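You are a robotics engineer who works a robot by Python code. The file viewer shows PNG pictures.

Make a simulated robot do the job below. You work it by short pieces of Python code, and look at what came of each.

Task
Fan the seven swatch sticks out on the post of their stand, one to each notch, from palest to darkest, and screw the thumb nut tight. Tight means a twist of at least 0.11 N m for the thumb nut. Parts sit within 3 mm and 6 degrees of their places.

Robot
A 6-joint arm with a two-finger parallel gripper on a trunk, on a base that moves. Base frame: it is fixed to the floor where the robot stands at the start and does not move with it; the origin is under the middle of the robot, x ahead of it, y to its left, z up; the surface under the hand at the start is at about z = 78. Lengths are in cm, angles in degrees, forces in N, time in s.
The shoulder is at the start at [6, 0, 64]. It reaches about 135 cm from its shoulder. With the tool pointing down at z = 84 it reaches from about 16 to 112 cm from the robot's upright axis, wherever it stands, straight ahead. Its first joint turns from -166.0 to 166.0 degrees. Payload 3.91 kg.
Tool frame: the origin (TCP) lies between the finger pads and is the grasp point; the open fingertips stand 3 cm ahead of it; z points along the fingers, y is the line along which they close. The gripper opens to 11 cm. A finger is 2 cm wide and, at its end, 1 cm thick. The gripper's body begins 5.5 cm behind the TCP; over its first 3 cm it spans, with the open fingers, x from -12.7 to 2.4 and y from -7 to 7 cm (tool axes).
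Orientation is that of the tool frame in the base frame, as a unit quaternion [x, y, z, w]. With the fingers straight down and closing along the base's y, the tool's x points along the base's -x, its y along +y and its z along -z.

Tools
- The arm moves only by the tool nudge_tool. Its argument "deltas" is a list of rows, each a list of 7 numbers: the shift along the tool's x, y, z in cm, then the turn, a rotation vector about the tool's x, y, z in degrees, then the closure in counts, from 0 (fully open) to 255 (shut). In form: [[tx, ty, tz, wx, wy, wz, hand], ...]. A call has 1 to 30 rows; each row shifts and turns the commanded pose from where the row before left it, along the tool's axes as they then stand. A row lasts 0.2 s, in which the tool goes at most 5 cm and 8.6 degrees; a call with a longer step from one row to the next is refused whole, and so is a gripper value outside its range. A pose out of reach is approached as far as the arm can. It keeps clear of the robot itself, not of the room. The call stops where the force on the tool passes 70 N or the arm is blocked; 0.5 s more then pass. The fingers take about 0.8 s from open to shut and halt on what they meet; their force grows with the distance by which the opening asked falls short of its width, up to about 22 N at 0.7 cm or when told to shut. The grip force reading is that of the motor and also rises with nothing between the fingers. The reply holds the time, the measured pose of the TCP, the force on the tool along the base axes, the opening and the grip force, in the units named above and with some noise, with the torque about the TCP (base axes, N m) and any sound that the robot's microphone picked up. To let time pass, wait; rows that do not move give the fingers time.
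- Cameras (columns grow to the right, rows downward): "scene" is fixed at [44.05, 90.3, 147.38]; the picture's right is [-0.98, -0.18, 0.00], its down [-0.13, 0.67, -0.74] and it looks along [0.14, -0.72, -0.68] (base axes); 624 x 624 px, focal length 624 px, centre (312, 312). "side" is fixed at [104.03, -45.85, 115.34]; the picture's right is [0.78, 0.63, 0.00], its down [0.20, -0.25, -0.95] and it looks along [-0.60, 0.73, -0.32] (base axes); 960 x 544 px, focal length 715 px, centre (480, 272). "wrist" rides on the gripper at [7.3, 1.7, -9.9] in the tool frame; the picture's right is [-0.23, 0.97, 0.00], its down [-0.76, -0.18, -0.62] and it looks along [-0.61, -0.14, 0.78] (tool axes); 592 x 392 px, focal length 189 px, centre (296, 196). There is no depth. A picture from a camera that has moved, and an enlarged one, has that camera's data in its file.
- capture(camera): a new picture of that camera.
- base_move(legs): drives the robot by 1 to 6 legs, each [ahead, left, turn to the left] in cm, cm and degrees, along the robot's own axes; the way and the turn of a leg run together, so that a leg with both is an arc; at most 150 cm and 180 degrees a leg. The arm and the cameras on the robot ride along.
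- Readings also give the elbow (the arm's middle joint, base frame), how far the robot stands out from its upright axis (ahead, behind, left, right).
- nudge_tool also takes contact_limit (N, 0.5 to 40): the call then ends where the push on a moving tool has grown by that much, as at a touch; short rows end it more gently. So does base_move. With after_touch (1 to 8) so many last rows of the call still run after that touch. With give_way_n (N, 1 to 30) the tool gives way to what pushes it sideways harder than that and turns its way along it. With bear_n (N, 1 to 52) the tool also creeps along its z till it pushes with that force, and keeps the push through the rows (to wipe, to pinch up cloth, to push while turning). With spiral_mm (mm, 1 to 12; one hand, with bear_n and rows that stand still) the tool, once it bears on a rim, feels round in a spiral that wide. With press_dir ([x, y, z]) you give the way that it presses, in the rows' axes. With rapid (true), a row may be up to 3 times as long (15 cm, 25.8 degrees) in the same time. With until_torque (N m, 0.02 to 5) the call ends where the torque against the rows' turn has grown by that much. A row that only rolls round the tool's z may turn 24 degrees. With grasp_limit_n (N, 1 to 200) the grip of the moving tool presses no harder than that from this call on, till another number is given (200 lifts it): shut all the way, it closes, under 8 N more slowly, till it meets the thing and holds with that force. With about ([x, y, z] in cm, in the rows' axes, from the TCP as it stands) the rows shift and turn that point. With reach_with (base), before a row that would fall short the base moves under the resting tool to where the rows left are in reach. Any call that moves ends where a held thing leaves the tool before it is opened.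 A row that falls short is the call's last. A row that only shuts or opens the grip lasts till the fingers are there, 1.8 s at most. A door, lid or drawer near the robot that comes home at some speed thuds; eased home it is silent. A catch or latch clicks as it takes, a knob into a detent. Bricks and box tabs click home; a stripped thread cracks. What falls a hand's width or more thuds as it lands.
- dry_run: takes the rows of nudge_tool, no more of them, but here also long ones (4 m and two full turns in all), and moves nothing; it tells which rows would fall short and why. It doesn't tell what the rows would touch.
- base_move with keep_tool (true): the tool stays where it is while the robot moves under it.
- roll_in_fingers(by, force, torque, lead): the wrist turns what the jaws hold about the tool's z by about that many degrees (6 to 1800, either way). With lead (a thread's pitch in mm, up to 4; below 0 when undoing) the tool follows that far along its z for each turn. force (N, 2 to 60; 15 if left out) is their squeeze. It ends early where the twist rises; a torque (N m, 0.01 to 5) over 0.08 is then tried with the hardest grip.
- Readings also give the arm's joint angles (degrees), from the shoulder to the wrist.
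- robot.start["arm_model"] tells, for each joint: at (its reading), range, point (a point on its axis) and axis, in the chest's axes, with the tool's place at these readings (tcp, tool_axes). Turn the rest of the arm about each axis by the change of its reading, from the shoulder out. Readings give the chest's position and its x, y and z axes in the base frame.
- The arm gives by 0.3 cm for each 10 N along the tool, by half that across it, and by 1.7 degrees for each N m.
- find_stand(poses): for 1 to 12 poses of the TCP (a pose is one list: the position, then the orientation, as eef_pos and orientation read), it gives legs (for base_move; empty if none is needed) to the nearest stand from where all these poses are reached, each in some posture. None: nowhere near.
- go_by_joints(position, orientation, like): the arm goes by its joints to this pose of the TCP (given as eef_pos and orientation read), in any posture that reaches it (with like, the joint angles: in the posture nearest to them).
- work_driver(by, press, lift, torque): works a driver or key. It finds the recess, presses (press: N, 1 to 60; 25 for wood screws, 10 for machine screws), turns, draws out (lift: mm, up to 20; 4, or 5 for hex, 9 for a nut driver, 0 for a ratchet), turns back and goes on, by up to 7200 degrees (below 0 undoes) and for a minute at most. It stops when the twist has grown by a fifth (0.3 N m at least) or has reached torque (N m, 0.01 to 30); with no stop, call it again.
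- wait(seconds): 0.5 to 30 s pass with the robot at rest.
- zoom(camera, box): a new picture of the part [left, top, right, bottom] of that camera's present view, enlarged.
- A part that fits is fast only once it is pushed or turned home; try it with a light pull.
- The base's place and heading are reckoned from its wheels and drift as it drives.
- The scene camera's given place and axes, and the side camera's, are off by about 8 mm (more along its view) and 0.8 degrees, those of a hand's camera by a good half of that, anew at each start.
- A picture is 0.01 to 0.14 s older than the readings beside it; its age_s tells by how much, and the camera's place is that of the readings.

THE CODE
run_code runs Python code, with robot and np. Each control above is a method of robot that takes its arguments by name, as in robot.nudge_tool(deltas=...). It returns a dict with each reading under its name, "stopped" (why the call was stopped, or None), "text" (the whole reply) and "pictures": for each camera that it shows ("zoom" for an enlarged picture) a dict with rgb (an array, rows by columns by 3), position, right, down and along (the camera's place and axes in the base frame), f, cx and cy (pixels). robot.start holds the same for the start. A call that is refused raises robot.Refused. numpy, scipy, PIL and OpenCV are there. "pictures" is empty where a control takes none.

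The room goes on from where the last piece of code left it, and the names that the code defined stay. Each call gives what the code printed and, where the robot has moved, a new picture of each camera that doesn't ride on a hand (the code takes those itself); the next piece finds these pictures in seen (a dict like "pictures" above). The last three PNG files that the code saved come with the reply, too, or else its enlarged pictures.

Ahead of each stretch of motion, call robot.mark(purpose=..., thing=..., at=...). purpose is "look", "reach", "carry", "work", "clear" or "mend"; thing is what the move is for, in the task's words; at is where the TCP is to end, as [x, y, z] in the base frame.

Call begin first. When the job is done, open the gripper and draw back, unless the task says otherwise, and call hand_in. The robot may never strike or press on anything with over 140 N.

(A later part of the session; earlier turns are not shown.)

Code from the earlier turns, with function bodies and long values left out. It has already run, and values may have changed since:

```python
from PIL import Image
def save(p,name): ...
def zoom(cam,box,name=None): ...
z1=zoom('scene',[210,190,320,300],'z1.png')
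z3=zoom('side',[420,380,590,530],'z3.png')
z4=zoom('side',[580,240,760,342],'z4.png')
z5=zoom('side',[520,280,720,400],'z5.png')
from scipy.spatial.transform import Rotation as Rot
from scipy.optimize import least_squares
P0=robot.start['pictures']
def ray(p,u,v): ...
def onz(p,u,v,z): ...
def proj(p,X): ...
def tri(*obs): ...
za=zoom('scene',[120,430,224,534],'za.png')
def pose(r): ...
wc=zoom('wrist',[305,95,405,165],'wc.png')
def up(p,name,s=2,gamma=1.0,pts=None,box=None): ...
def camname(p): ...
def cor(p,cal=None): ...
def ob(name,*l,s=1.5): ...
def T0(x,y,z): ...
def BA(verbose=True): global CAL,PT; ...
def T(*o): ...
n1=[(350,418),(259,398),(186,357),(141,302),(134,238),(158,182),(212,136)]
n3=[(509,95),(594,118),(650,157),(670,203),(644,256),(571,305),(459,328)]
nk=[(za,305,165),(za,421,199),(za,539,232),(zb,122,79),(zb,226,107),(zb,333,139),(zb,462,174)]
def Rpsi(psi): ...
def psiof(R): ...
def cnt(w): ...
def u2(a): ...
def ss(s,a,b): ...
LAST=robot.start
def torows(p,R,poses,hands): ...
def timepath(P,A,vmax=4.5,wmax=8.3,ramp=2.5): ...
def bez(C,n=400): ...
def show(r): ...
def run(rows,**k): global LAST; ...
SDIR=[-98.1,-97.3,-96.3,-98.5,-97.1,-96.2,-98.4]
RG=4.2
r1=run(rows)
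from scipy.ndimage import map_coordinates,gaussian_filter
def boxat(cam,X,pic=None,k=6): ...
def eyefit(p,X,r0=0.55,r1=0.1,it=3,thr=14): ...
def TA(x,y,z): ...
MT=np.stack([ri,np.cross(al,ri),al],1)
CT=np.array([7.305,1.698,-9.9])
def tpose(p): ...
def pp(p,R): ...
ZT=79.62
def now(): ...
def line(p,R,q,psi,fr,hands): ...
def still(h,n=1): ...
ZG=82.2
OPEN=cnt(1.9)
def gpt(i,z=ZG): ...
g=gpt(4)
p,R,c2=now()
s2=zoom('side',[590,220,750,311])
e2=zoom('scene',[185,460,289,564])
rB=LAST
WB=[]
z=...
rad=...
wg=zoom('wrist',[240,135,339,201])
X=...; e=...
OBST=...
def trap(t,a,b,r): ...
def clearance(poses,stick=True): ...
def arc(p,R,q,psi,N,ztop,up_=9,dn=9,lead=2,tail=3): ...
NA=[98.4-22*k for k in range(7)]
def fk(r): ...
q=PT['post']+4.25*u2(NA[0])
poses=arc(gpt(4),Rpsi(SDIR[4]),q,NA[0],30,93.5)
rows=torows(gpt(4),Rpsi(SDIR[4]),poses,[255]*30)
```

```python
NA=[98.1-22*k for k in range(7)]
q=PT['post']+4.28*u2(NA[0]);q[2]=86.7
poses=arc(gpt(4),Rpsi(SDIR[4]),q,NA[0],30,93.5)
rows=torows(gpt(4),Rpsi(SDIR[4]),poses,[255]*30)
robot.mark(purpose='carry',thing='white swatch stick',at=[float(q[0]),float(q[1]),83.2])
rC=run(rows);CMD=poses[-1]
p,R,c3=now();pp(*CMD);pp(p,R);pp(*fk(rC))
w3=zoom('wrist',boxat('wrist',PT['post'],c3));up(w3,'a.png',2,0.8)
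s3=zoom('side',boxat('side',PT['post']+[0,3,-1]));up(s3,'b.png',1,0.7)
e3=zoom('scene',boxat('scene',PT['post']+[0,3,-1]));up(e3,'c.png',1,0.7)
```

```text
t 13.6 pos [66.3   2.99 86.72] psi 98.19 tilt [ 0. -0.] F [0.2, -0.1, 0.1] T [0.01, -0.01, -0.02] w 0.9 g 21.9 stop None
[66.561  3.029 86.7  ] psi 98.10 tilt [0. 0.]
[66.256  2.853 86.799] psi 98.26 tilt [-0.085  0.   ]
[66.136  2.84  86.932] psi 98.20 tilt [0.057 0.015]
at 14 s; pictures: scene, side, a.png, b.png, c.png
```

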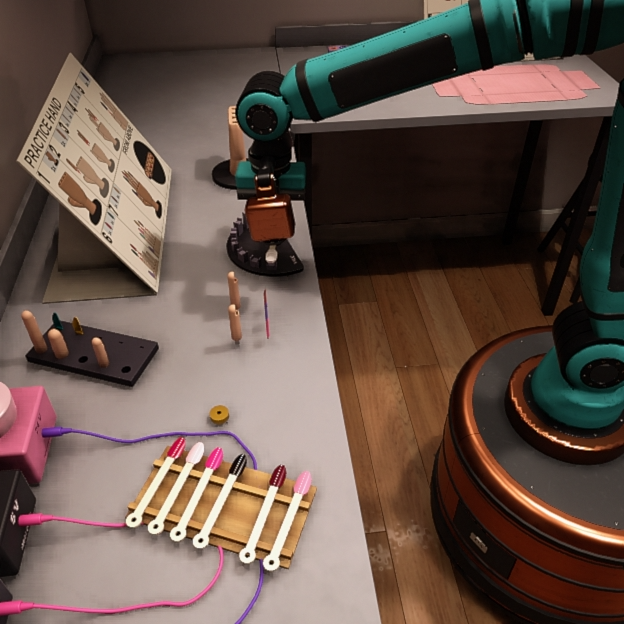

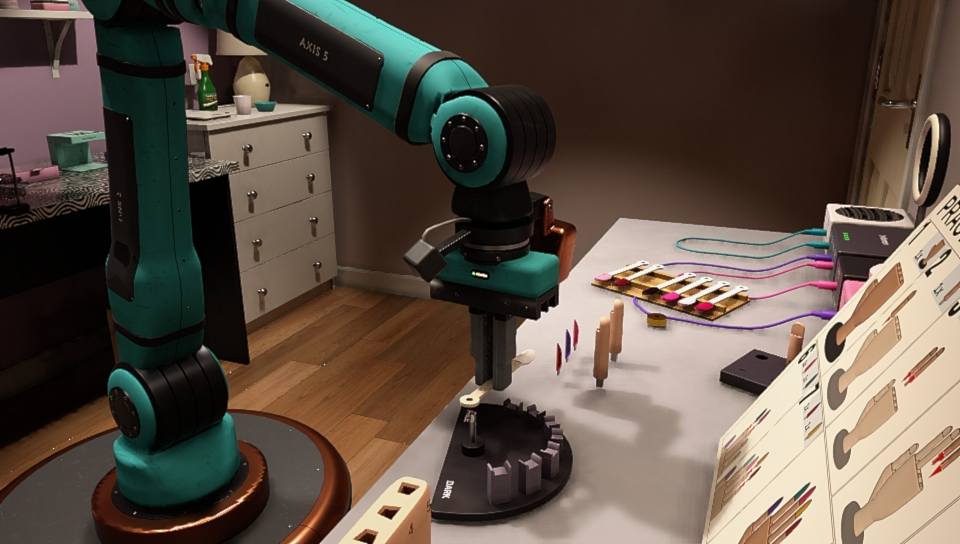

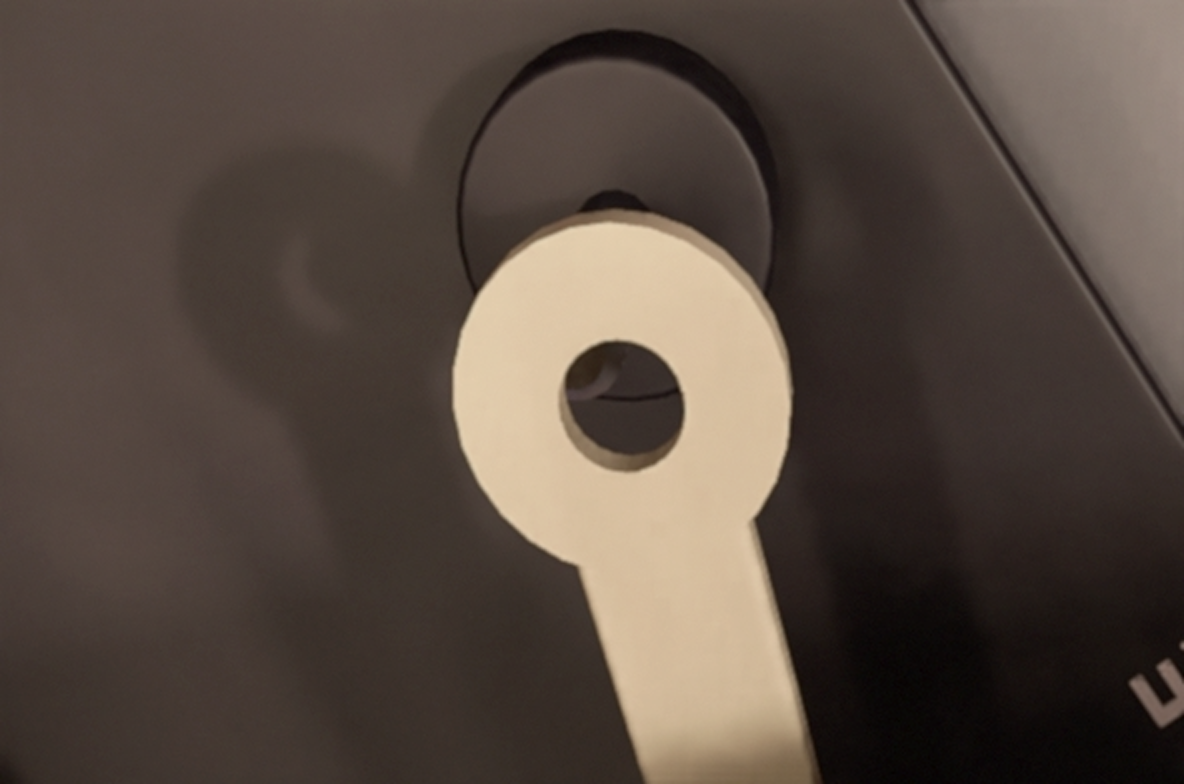

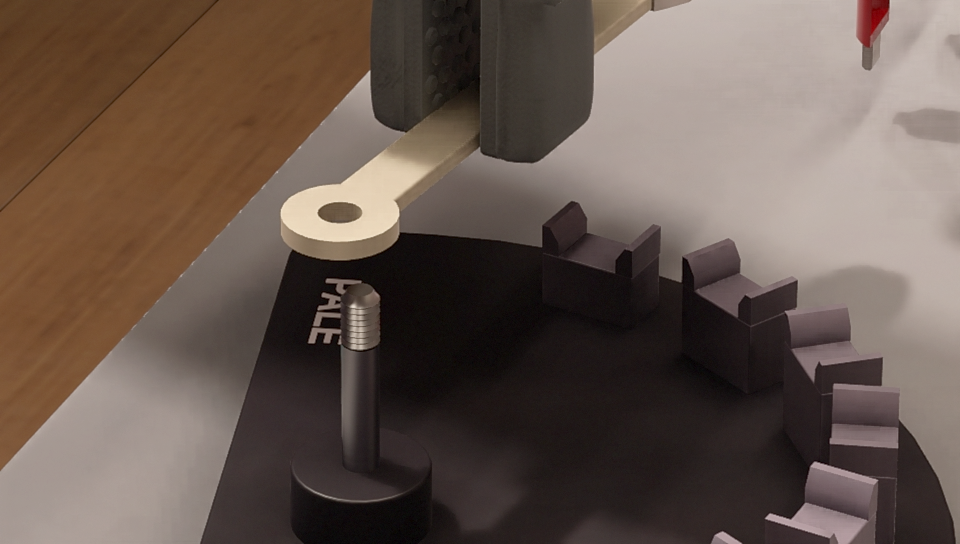

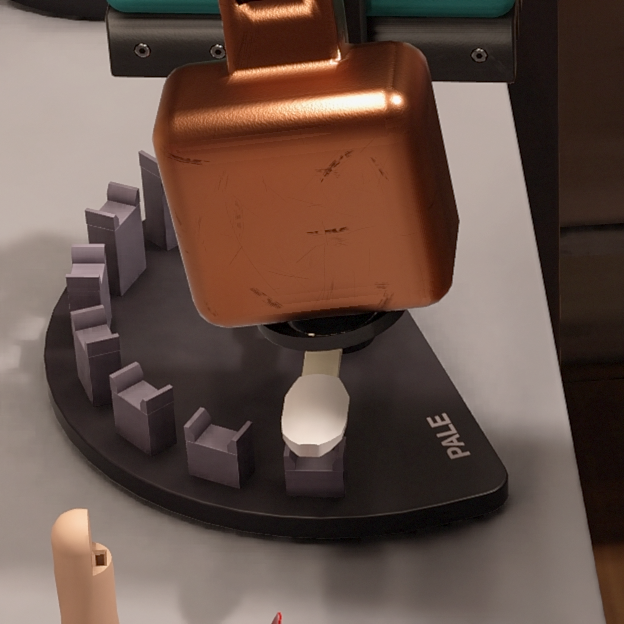

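```python
def prof(p,W,sig=0.7):
    im=gaussian_filter(p['rgb'].astype(float).mean(2),sig);uv=proj(cor(p),W.reshape(-1,3))-0.5
    return map_coordinates(im,[uv[:,1],uv[:,0]],order=1,mode='nearest').reshape(W.shape[:-1])
def hubfit(p,X,psi,span=100,rfix=None):
    X=np.array(X,float)
    for it in range(3):
        aa=psi+180+np.arange(-span,span+1,3);rr=np.linspace(0.75,1.4,130) if it==0 else np.linspace(0.95,1.2,100)
        W=X+rr[None,:,None]*np.array([u2(a) for a in aa])[:,None,:];v=prof(p,W);lv=np.log(v+6);gr=np.gradient(lv,axis=1)
        ok=v.max(1)<np.median(v[len(aa)//2-5:len(aa)//2+5].max(1))*1.5
        j=gr.argmin(1);E=W[np.arange(len(aa)),j][ok]
        s=least_squares(lambda c:np.r_[np.hypot(*(E[:,:2]-c[:2]).T)-(rfix or c[2])],[X[0],X[1],1.07],loss='cauchy',f_scale=.01);X[:2]=s.x[:2]
    return X,s.x[2],np.median(np.abs(s.fun)),proj(cor(p),X),proj(cor(p),E)
Xh,rh,e,uvh,Eh=hubfit(w3,onz(cor(w3),308,114,PT['hub'][2]),NA[0]);print('hub',Xh,rh,e,uvh*2)
Xe,rad,e,uve,Ee=eyefit(w3,p+R@[4.28,0,2.64]);print('eye',Xe,R.T@(Xe-p),rad,e,uve*2)
Xs,rad,e,uvs,Es=eyefit(s3,onz(cor(s3),340,212,84.1));print('side eye',Xs,rad,uvs)
print('post in side',proj(cor(s3),PT['post']),proj(cor(s3),PT['hub']))
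print('tip wrist',onz(cor(w3),585/2,357/2,PT['post'][2]))
up(w3,'a.png',2,0.6,pts=np.vstack([Eh,uvh,proj(cor(w3),Xh+[0,0,3])]))
up(s3,'b.png',3,0.7,pts=np.vstack([uvs,proj(cor(s3),PT['post']),proj(cor(s3),PT['hub'])]+[proj(cor(s3),PT['hub']+[0,0,1]+sg*0.28*cor(s3)['right']) for sg in (-1,1)]),box=(250,170,470,510))
```

```text
hub [67.239 -1.444 80.138] 1.0493469789198884 0.0028399954669700023 [618.072 235.232]
eye [66.872 -1.392 84.158] [ 4.291 -0.004  2.64 ] 0.33478117050215933 0.0006692620849066688 [621.979 407.454]
side eye [66.495 -0.894 84.1  ] 0.33816382448950366 [340.029 212.674]
post in side [361.371 290.763] [362.446 463.256]
tip wrist [67.17  -1.415 83.133]
at 14 s; pictures: a.png, b.png
```

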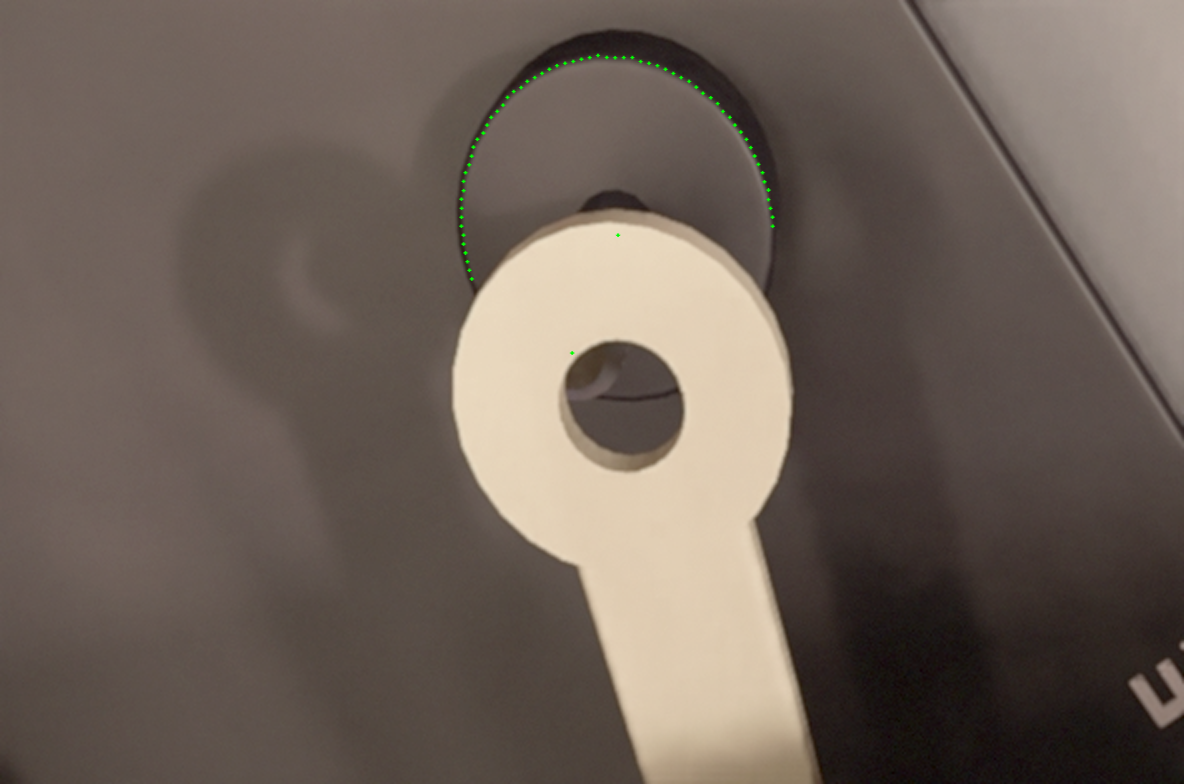

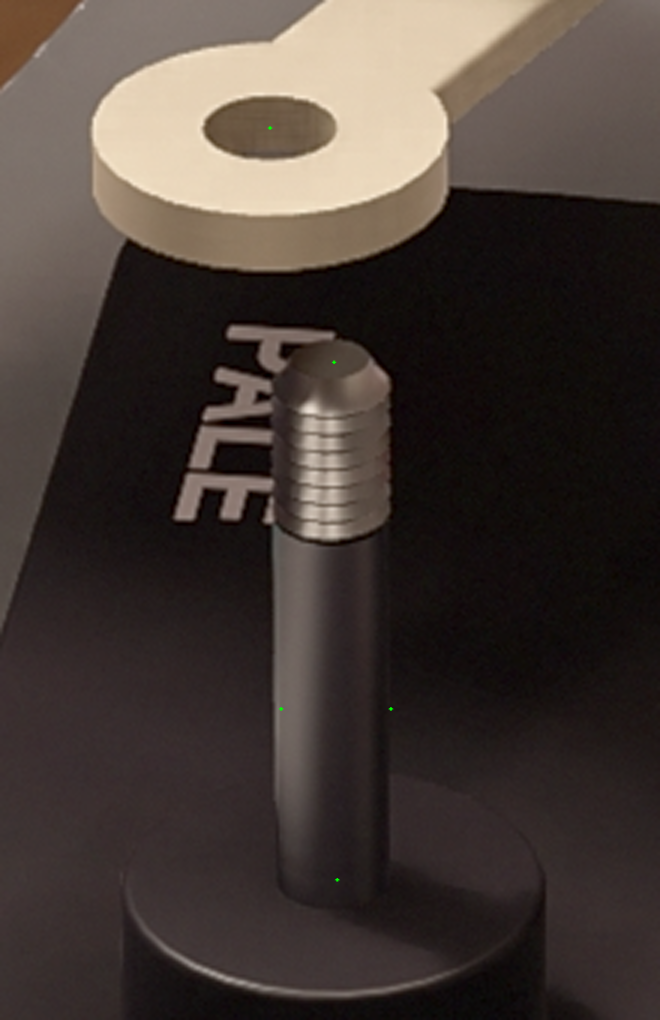

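```python
def moveto(q,psi,fr,h,extra=0,**k):
    global CMD
    rows=line(*CMD,q,psi,fr,[h]*len(fr))+still(h,extra)
    r=run(rows,**k);CMD=(np.array(q),Rpsi(psi));pp(*CMD);pp(*fk2(r));return r
FKO=np.array([0.43,0.18,-0.24])
def fk2(r):
    p,R=fk(r);return p+FKO,R
def setpose(pic,p,R):
    q=dict(pic);q['position']=p+R@CT;q['right'],q['down'],q['along']=(R@MT).T;return q
POSTS=PT['post']-0.015*cor(s3)['right']
def align(r,ez=2.64,pics=True,side=True):
    p,R=fk2(r);c=setpose(robot.capture(camera='wrist')['pictures']['wrist'],p,R)
    X0=p+R@[4.25,0,ez]
    w=setpose(zoom('wrist',boxat('wrist',X0-[0,0,1],c)),p,R)
    Xe,rad,e,uve,_=eyefit(w,X0);et=R.T@(Xe-p)
    s=zoom('side',boxat('side',PT['post']+[1.5,1.5,-1]))
    dz=Xe[2]-ZPOST
    for it in range(2):
        Xh,rh,eh,uvh,Eh=hubfit(w,Xe-[0,0,dz+3],psiof(R),span=85);d=Xe-Xh;d[2]=dz
        if not side: break
        Xs,rs,es,uvs,_=eyefit(s,POSTS+d);o,dr=ray(cor(s),*uvs)
        tt=((POSTS+d-o)[:2]@dr[:2])/(dr[:2]@dr[:2]);Y=o+tt*dr-POSTS;dz=Y[2]
    print('eye tool',et,'rad %.4f %.4f'%(rad,e),'hub r %.3f %.4f'%(rh,eh));print('eye-post wrist',d,' post robot frame',Xh+[0,0,3])
    if side: print('side',Y,'r %.3f %.4f'%(rs,es))
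    if pics: up(w,'a.png',1.5,0.6,pts=np.vstack([Eh,uve,proj(cor(w),Xh+[0,0,3])]));up(s,'b.png',1,0.7)
    return ((d+Y)/2 if side else d),et
ZPOST=82.86
d,et=align(rC,pics=False)
q=CMD[0]+[-d[0],-d[1],-0.65]
rD=moveto(q,NA[0],[.5,1],255)
d,et=align(rD)
```

```text
eye tool [ 4.291 -0.004  2.64 ] rad 0.3344 0.0002 hub r 1.058 0.0050
eye-post wrist [-0.39   0.017  1.188]  post robot frame [67.574 -1.242 82.864]
side [-0.397  0.011  1.191] r 0.335 0.0032
t 14.3 pos [66.72  2.94 86.09] psi 98.19 tilt [ 0. -0.] F [0.3, -0.3, 0.0] T [0.0, 0.0, 0.0] w 0.9 g 21.7 stop None
[66.955  3.015 86.05 ] psi 98.10 tilt [0. 0.]
[66.904  2.93  85.977] psi 98.10 tilt [0.051 0.015]
eye tool [ 4.292 -0.004  2.64 ] rad 0.3346 0.0003 hub r 1.060 0.0036
eye-post wrist [-0.009  0.013  0.451]  post robot frame [67.523 -1.331 82.885]
side [-0.014  0.009  0.449] r 0.335 0.0036
at 14 s; pictures: scene, side, a.png, b.png
```

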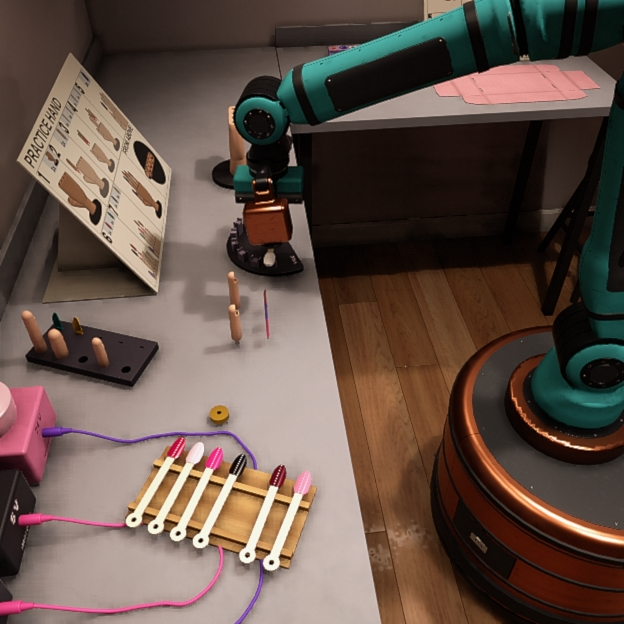

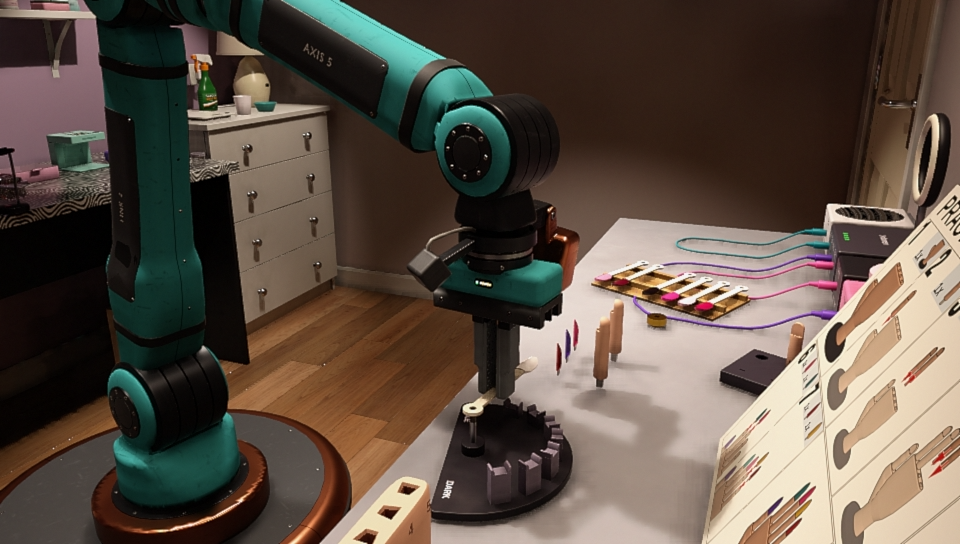

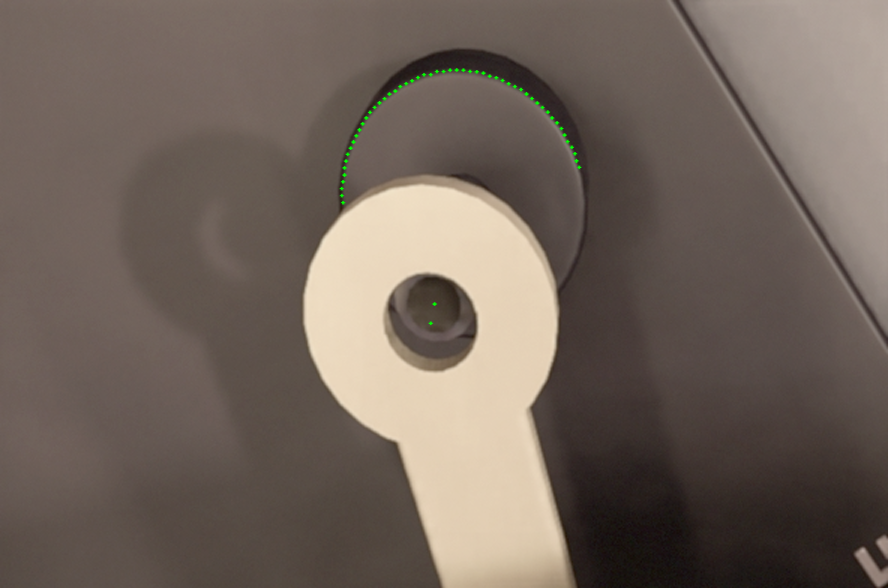

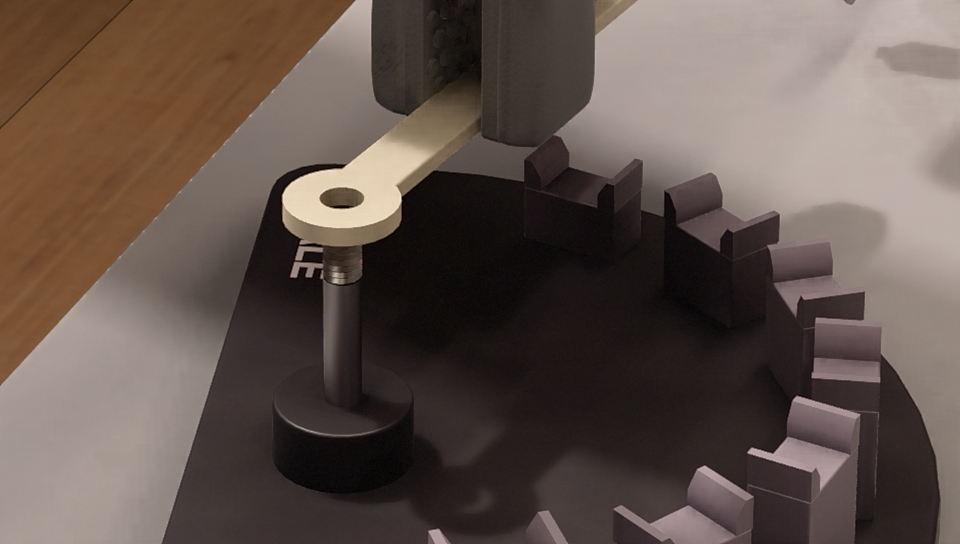

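```python
p,R=fk2(rD);c=setpose(robot.capture(camera='wrist')['pictures']['wrist'],p,R)
PO=np.array([67.523,-1.331,82.885])
def rect(pic,C,a,half=1.2,n=240,gamma=0.6):
    g=np.linspace(-half,half,n);W=C+g[None,:,None]*u2(a-90)-g[:,None,None]*u2(a)
    uv=proj(cor(pic),W.reshape(-1,3))-0.5
    im=np.stack([map_coordinates(pic['rgb'][...,k].astype(float),[uv[:,1],uv[:,0]],order=1) for k in range(3)],1).reshape(n,n,3)
    im=((im/255)**gamma*255).astype(np.uint8)
    for x in (-.8,0,.8): im[::4,int(n/2+x*n/2/half)]=[0,255,0]
    im[n//2,::4]=[0,255,0]
    return im
t1=[];t2=[]
for k in range(7):
    C=PO+7.65*u2(NA[k])+[0,0,-3+.3*k+.5]
    w=setpose(zoom('wrist',boxat('wrist',C,c)),p,R);t1.append(rect(w,C,NA[k]))
    t2.append(rect(z1,POSTS+C-PO,NA[k]))
Image.fromarray(np.vstack([np.hstack(t1[:4]),np.hstack(t1[3:]),np.hstack(t2[:4]),np.hstack(t2[3:])])).save('a.png')
```

```text
at 14 s; pictures: a.png
```

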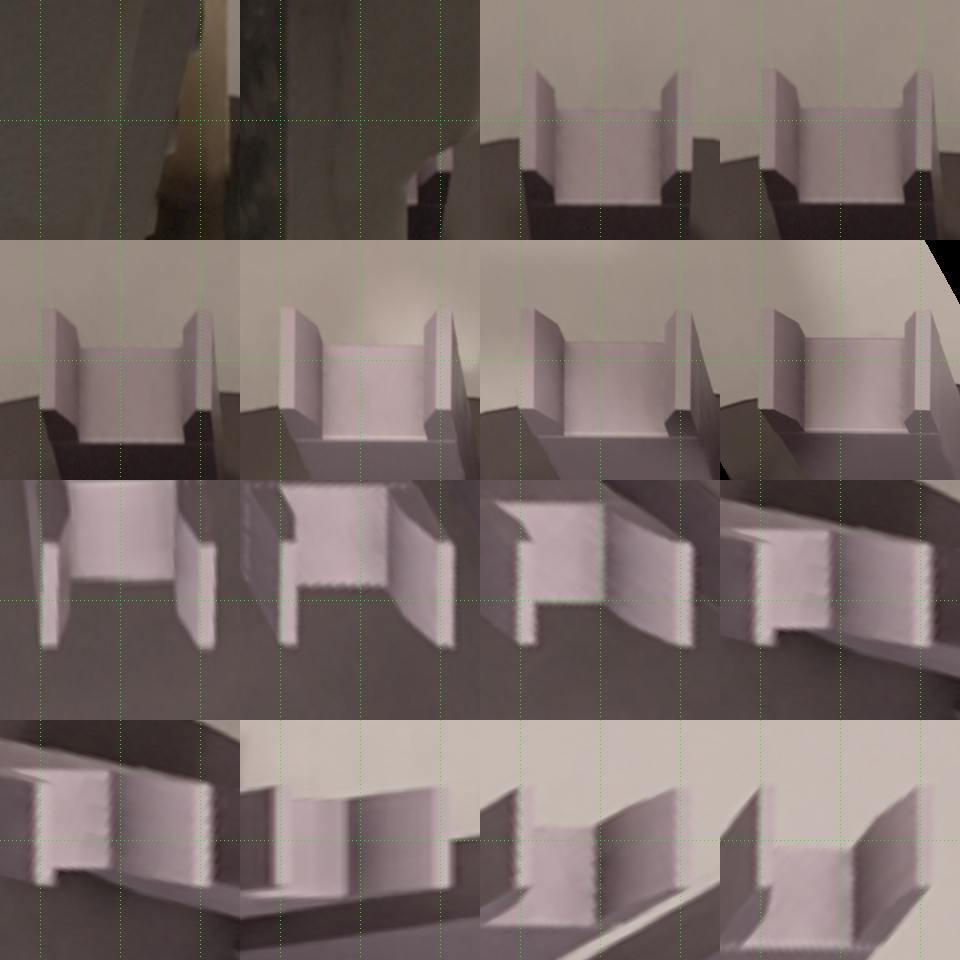

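```python
NA=[97.7-22*k for k in range(7)]
def lower(k,d,et,gap,lim=4):
    global CMD
    p,R=CMD;E=p+R@et-[d[0],d[1],0];Q=Rpsi(NA[k]);q=E-Q@et
    dz=d[2]+3-0.3*(k+1)-gap
    n=max(3,int(np.ceil(dz/0.48))+1);zs=np.r_[0.15,0.15+(dz-0.15)*np.arange(1,n)/(n-1)]
    poses=[(q-[0,0,z],Q) for z in zs]
    r=run(torows(p,R,poses,[255]*n),contact_limit=lim);CMD=poses[-1];pp(*CMD);pp(*fk2(r));return r
def lookstand(r):
    p,R=fk2(r);c=setpose(robot.capture(camera='wrist')['pictures']['wrist'],p,R)
    w=setpose(zoom('wrist',boxat('wrist',PO-[0,0,2]+2*u2(psiof(R)),c,3)),p,R);up(w,'a.png',1.5,0.7)
    s=zoom('side',boxat('side',PT['post']+[3,2,-1.5],k=4.5));up(s,'b.png',1,0.7);return w,s
rE=lower(0,d,et,0.03)
w,s=lookstand(rE)
Xs,rs,es,uvs,_=eyefit(s,POSTS-[0,0,2.7],r0=.6,r1=1.1);print(Xs-POSTS,rs)
```

```text
t 15.9 pos [66.81  2.74 84.82] psi 97.70 tilt [-0.173  0.151] F [0.0, 0.1, -0.1] T [-0.01, 0.04, -0.02] w 0.9 g 22.2 stop stopped in row 5: the force on the tool changed by as much as was asked; the commanded pose now lies on the row's line, as far along as the tool got
[66.996  3.008 82.93 ] psi 97.70 tilt [0. 0.]
[66.998  2.864 84.915] psi 97.66 tilt [0.047 0.101]
[ 0.558  0.73  -2.7  ] 1.0424436556820347
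at 16 s; pictures: scene, side, a.png, b.png
```

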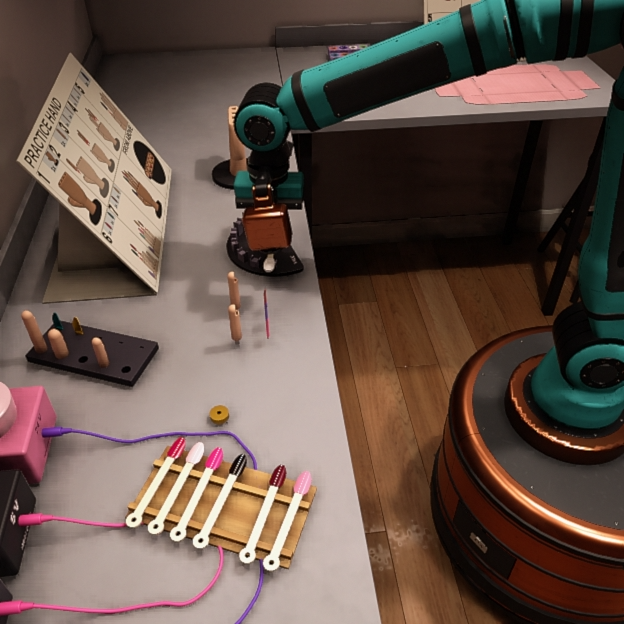

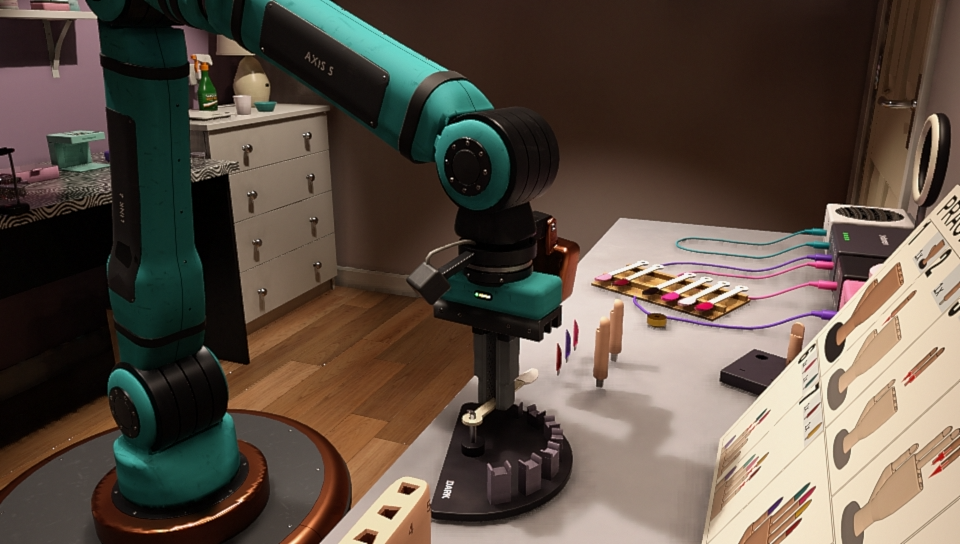

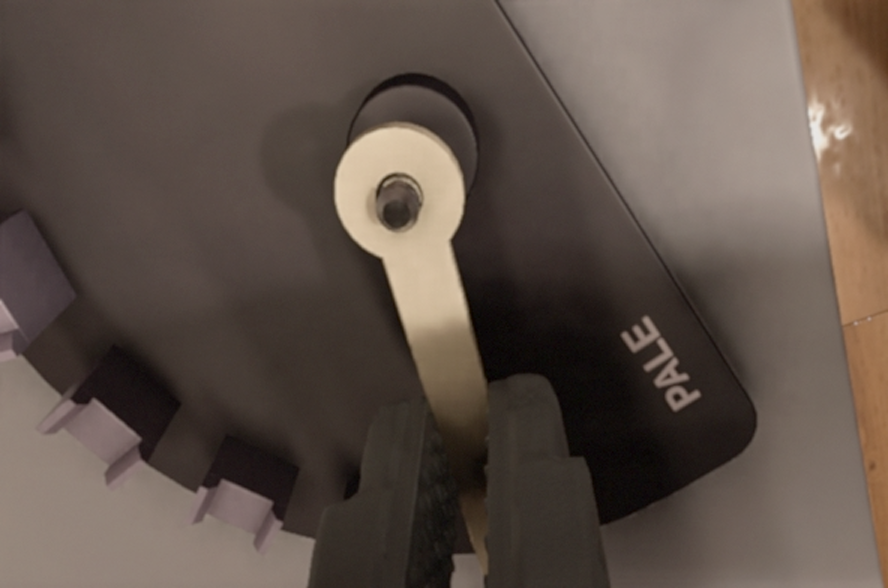

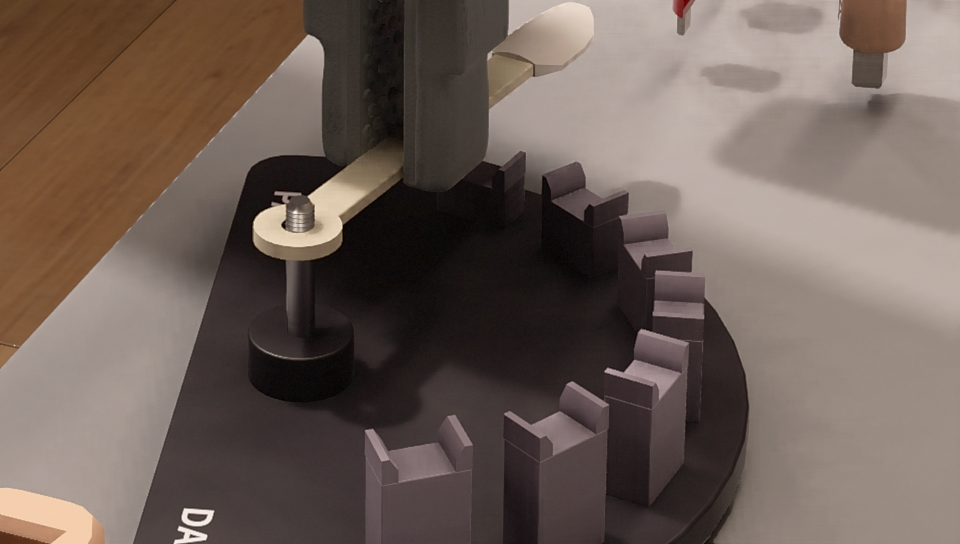

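```python
def ringfit(p,X,psi,lo=0.7,hi=1.1,arc_=(45,315),rfix=None,thr=14):
    q=cor(p);X=np.array(X,float)
    for _ in range(3):
        aa=psi+np.arange(arc_[0],arc_[1],4);rr=np.linspace(lo,hi,100);W=X+rr[None,:,None]*np.array([u2(a) for a in aa])[:,None,:];v=prof(p,W);E=[]
        for vi,Wi in zip(v,W):
            dv=np.abs(vi-vi[:6].mean());i=np.argmax(dv>thr)
            if dv[i]>thr:
                gr=np.abs(np.gradient(vi));j=i
                while j<99 and gr[j+1]>=gr[j]*.999: j+=1
                E.append(Wi[j])
        E=np.array(E);s=least_squares(lambda c:np.hypot(*(E[:,:2]-c[:2]).T)-(rfix or c[2]),[X[0],X[1],.9],loss='cauchy',f_scale=.01);X[:2]=s.x[:2]
    return X,s.x[2],np.median(np.abs(s.fun)),proj(q,X),proj(q,E)
pC,RC=tpose(w3);X,rr,e,uv,E=ringfit(w3,pC+RC@[4.29,0,2.64],psiof(RC));print('before',RC.T@(X-pC),rr,e)
def inpost(r,ez=2.64):
    p,R=fk2(r);c=setpose(robot.capture(camera='wrist')['pictures']['wrist'],p,R)
    X0=p+R@[4.25,0,ez];w=setpose(zoom('wrist',boxat('wrist',X0-[0,0,1],c)),p,R)
    X,rr,e,uv,E=ringfit(w,X0,psiof(R));print('ring tool',R.T@(X-p),'r %.4f %.4f'%(rr,e))
    s=zoom('side',boxat('side',PT['post']+[1.5,1.5,-1]));dz=X[2]-PO[2]
    Xs,rs,es,uvs,Es=ringfit(s,POSTS+[0,0,dz],psiof(R),lo=.6,hi=1.25,rfix=.9);o,dr=ray(cor(s),*uvs)
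    Xh,rh,eh,uvh,Eh=hubfit(w,X-[0,0,dz+3],psiof(R),span=85);d=X-Xh
    tt=((POSTS+d-o)[:2]@dr[:2])/(dr[:2]@dr[:2]);Y=o+tt*dr-POSTS
    print('ring-hub',d,rh,'side',Y)
    up(w,'a.png',1.5,0.6,pts=np.vstack([Eh,E]));up(s,'b.png',1,0.7,pts=Es)
inpost(rE);print(rE['text'])
```

```text
before [ 4.289 -0.003  2.64 ] 0.8965636413799457 0.002664886079159212
ring tool [ 4.247 -0.015  2.64 ] r 0.9061 0.0037
ring-hub [ 0.012 -0.037  2.383] 1.0580611025733158 side [-0.017 -0.061 -0.508]
t: 15.9
eef_pos: [66.81, 2.74, 84.82]
orientation: [0.753, -0.658, -0.002, 0.0]
force: [0.0, 0.1, -0.1]
torque: [-0.01, 0.04, -0.02]
gripper_width: 0.9
grip_force: 22.2
joint angles: [-2.6, 3.6, 0.0, 109.4, 0.1, 66.9, -95.1]
elbow: [14.5, 0.49, 122.83]
joints allow a turn about the tool's z of: [260.0, -70.0]
robot x, y, heading: [-0.32, 0.05, 0.2]
stands out: [72.7, 30.5, 30.5, 30.5]
chest position: [6.23, -0.06, 63.89]
chest axes: [[1.0, 0.0, -0.0033], [0.0, 1.0, -0.0002], [0.0033, 0.0002, 1.0]]
stopped in row 5: the force on the tool changed by as much as was asked; the commanded pose now lies on the row's line, as far along as the tool got
at 16 s; pictures: a.png, b.png
```

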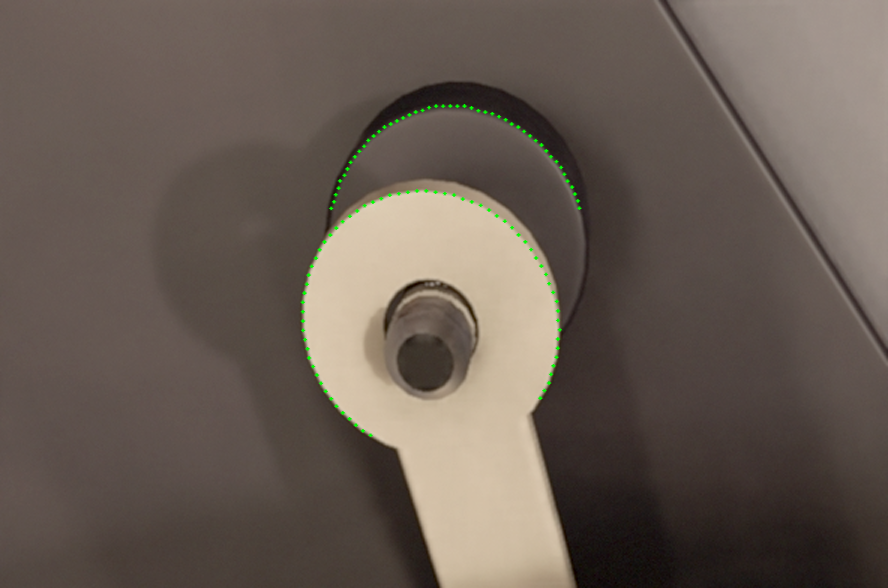

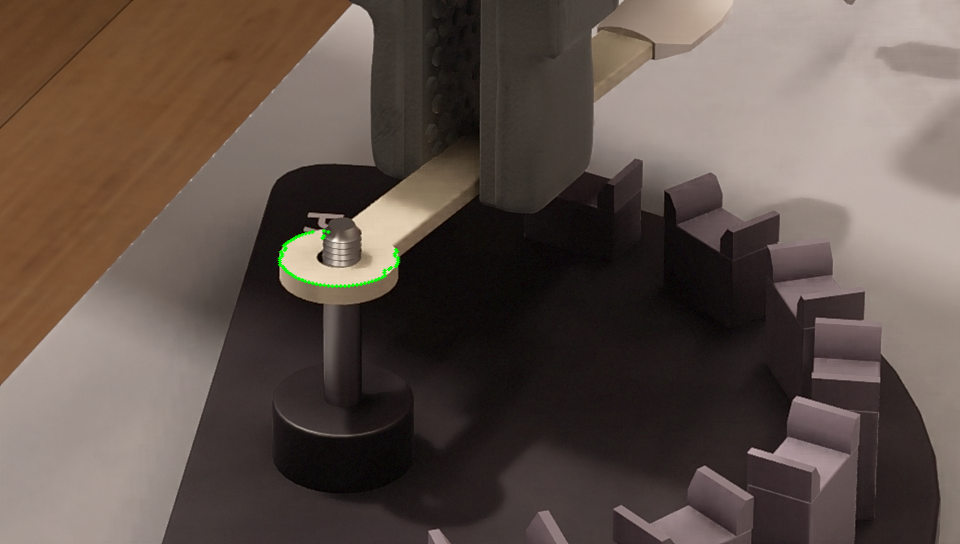

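```python
for r in (robot.start,r1,rB,rC,rD,rE): print(r['chest position'],r['chest axes'][2],r['joint angles'])
CMD=(np.array([66.996,3.008,84.95]),Rpsi(NA[0]))
q=CMD[0]+[0.0,0.06,0]
poses=[(q-[0,0,z],CMD[1]) for z in (0.1,0.5,0.95,1.4,1.75,1.93)]
rF=run(torows(*CMD,poses,[255]*6),contact_limit=6);CMD=poses[-1];pp(*CMD);pp(*fk2(rF));print(rF['chest position'],rF['joint angles'])
inpost(rF)
s=zoom('side',boxat('side',PT['post']+[0,5,-2]));up(s,'c.png',1,0.6)
```

```text
[6.16, 0.08, 63.94] [0.0025, 0.0003, 1.0] [-11.8, -5.7, 0.0, 93.0, 0.0, 92.6, 11.8]
[6.12, 0.08, 63.94] [0.0034, 0.0024, 1.0] [-45.4, 17.3, 0.0, 91.7, 0.0, 70.9, 142.6]
[6.13, 0.08, 63.94] [0.0034, 0.0025, 1.0] [-45.6, 17.9, 0.0, 93.6, -0.3, 68.0, 142.9]
[6.22, -0.06, 63.89] [0.0032, 0.0001, 1.0] [-2.8, 2.7, 0.0, 108.5, 0.0, 68.7, -95.4]
[6.23, -0.06, 63.89] [0.0033, 0.0001, 1.0] [-2.7, 3.2, 0.0, 108.7, 0.0, 68.0, -95.4]
[6.23, -0.06, 63.89] [0.0033, 0.0002, 1.0] [-2.6, 3.6, 0.0, 109.4, 0.1, 66.9, -95.1]
t 17.6 pos [66.79  2.85 83.03] psi 97.70 tilt [0.075 0.086] F [-0.5, 0.0, 0.4] T [0.0, 0.02, -0.01] w 0.9 g 22.4 stop None
[66.996  3.068 83.02 ] psi 97.70 tilt [0. 0.]
[66.948  2.966 82.946] psi 97.76 tilt [0.353 0.119]
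[6.23, -0.06, 63.89] [-2.7, 4.1, 0.0, 111.0, 0.1, 64.5, -95.1]
ring tool [ 4.246 -0.02   2.64 ] r 0.9069 0.0033
ring-hub [-0.032 -0.145  0.416] 0.9831129730885912 side [ 0.059 -0.069 -2.368]
at 18 s; pictures: scene, side, a.png, b.png, c.png
```

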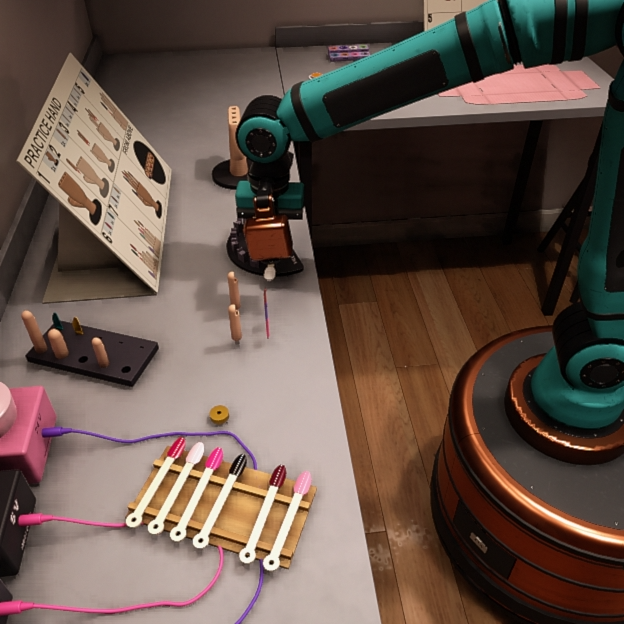

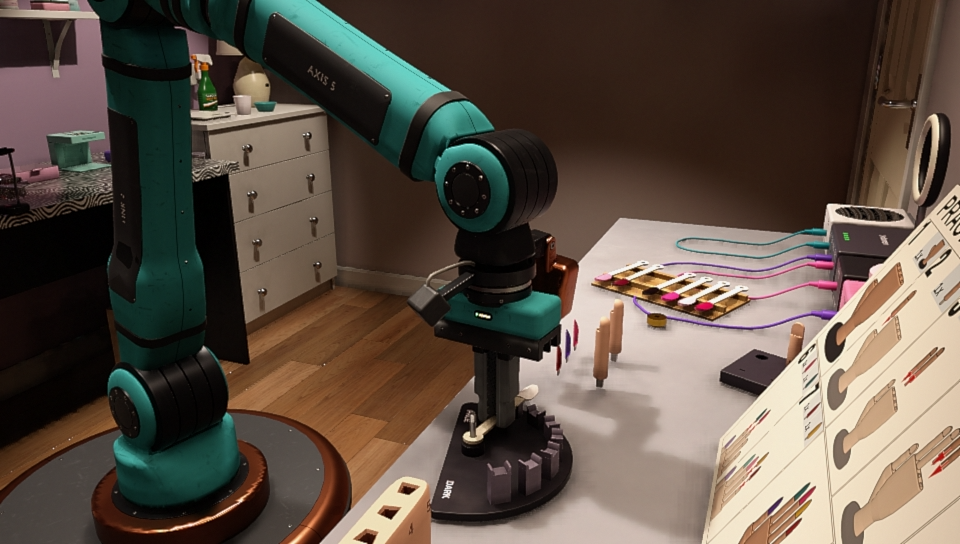

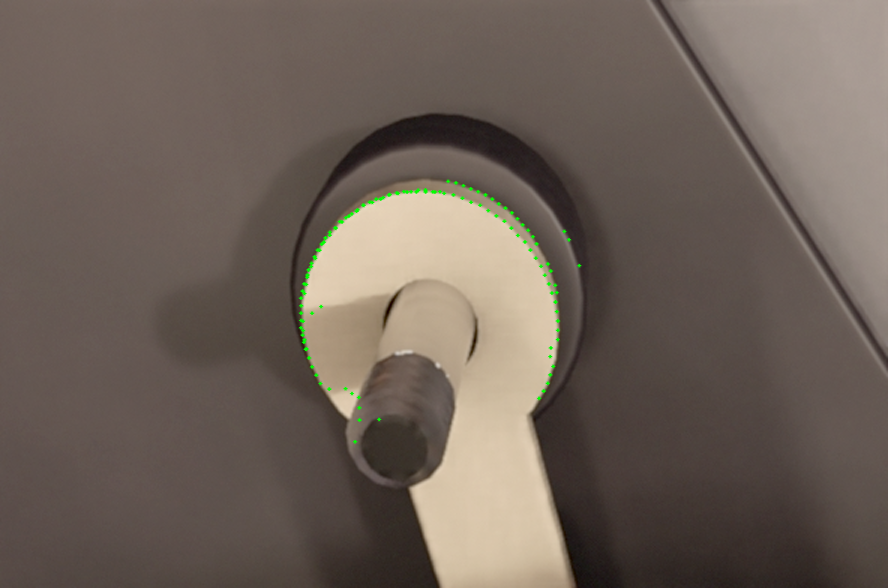

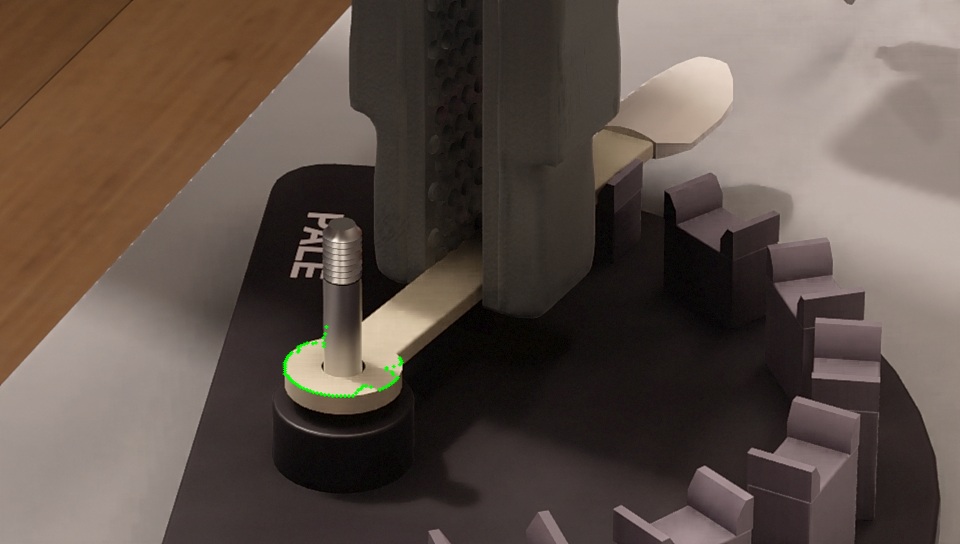

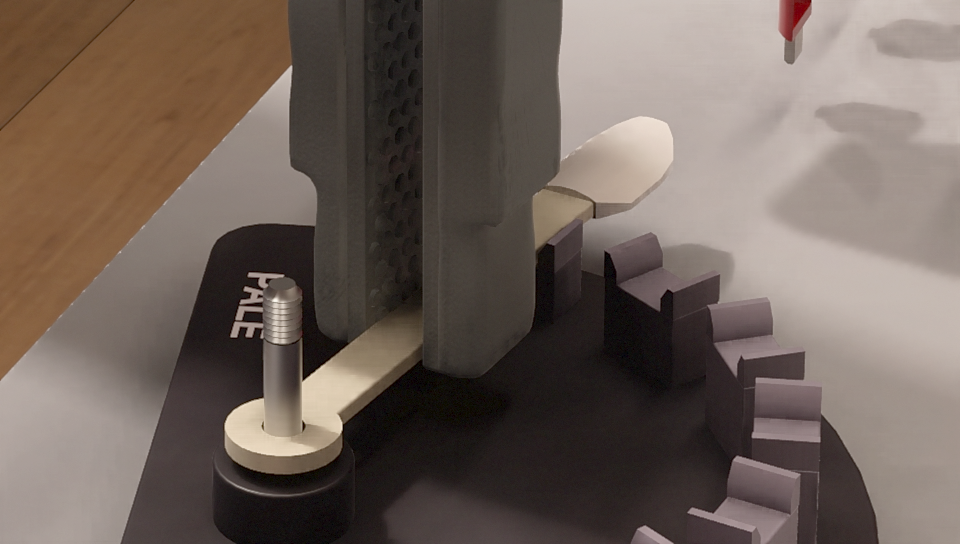

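```python
def fk2(r):
    p,R=fk(r);return p-np.array(r['chest position'])+[6.13,0.08,63.94]+np.array([0.44,0.15,-0.27]),R
PO=np.array([67.46,-1.21,82.9])
def arc(p,R,q,psi,ztop=93.5,N=None,up_=8,dn=8,lead=2,tail=3,ramp=2):
    a0=psiof(R)
    if N is None: N=min(30,max(22,int(np.ceil(abs(psi-a0)/8.3+lead+tail+ramp))))
    t=np.arange(1,N+1)
    f=trap(t,lead,N-tail,4.5);z=p[2]+(ztop-p[2])*ss(t,0,up_)+(q[2]-ztop)*ss(t,N-dn,N)
    fa=trap(t,lead,N-tail,ramp)
    return [(np.r_[p[:2]+(q[:2]-p[:2])*f[i],z[i]],Rpsi(a0+(psi-a0)*fa[i])) for i in range(N)]
NAME={4:'white',1:'pale pink',6:'pink',2:'hot pink',0:'red',5:'burgundy',3:'black'};ORDER=[4,1,6,2,0,5,3]
def fl(v): return [round(float(x),2) for x in v]
def chk(rows):
    a=np.array(rows);m=(np.linalg.norm(a[:,:3],axis=1).max(),np.linalg.norm(a[:,3:6],axis=1).max());print(len(rows),'rows, max step',np.round(m,2));assert m[0]<4.99 and m[1]<8.59
def trayfit(r,i,left):
    p,R=fk2(r);c=setpose(robot.capture(camera='wrist')['pictures']['wrist'],p,R);rads=[]
    for j in left:
        if abs(j-i)>2: continue
        z=setpose(zoom('wrist',boxat('wrist',PT['h%d'%j],c)),p,R);X,rad,e,uv,E=eyefit(z,PT['h%d'%j]);rads.append(rad)
        if j==i: Xi=X;zi=z
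    o=cor(zi)['position'];Xt=R.T@(o+(Xi-o)*0.3346/np.mean(rads)-p);print('eye in tool',Xt,'by FK',R.T@(Xi-p),np.round(rads,4));up(c,'c.png',1.5,0.8);return Xt
def release_and_reach(k):
    global CMD
    i=ORDER[k];g=gpt(i,ZG)
    poses=arc(*CMD,g,SDIR[i]);rows=torows(*CMD,poses,[OPEN]*len(poses));chk(rows);cl=clearance(poses,False).min();print('clear',cl);assert cl>1.2
    robot.mark(purpose='clear',thing=NAME[ORDER[k-1]]+' swatch stick',at=fl(CMD[0]))
    run(still(OPEN))
    robot.mark(purpose='reach',thing=NAME[i]+' swatch stick',at=fl(g))
    r=run(rows);CMD=poses[-1];pp(*CMD);pp(*fk2(r))
    up(zoom('side',boxat('side',PT['post']+[4,2,-1.5],k=4)),'a.png',1,0.7);up(zoom('scene',boxat('scene',PT['post']+[4,2,-1.5],k=5)),'b.png',1,0.7)
    return trayfit(r,i,ORDER[k:])
Xt=release_and_reach(1)
```

```text
30 rows, max step [2.66 8.48]
clear 2.2732721334984216
t 18.5 pos [66.77  2.84 83.  ] psi 97.70 tilt [0.075 0.086] F [0.3, 0.2, 0.1] T [-0.01, 0.04, 0.01] w 1.87 g 0.1 stop None
t 25.5 pos [67.58 52.95 82.48] psi -97.06 tilt [-0.01  -0.162] F [-0.9, 0.5, 0.4] T [-0.02, 0.03, 0.0] w 1.87 g 0.0 stop None
[67.869 53.067 82.2  ] psi -97.36 tilt [0. 0.]
[67.672 53.001 82.53 ] psi -96.94 tilt [ 0.269 -0.082]
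eye in tool [4.313 0.235 2.833] by FK [4.296 0.224 2.906] [0.337 0.336 0.338 0.335]
at 26 s; pictures: scene, side, a.png, b.png, c.png
```

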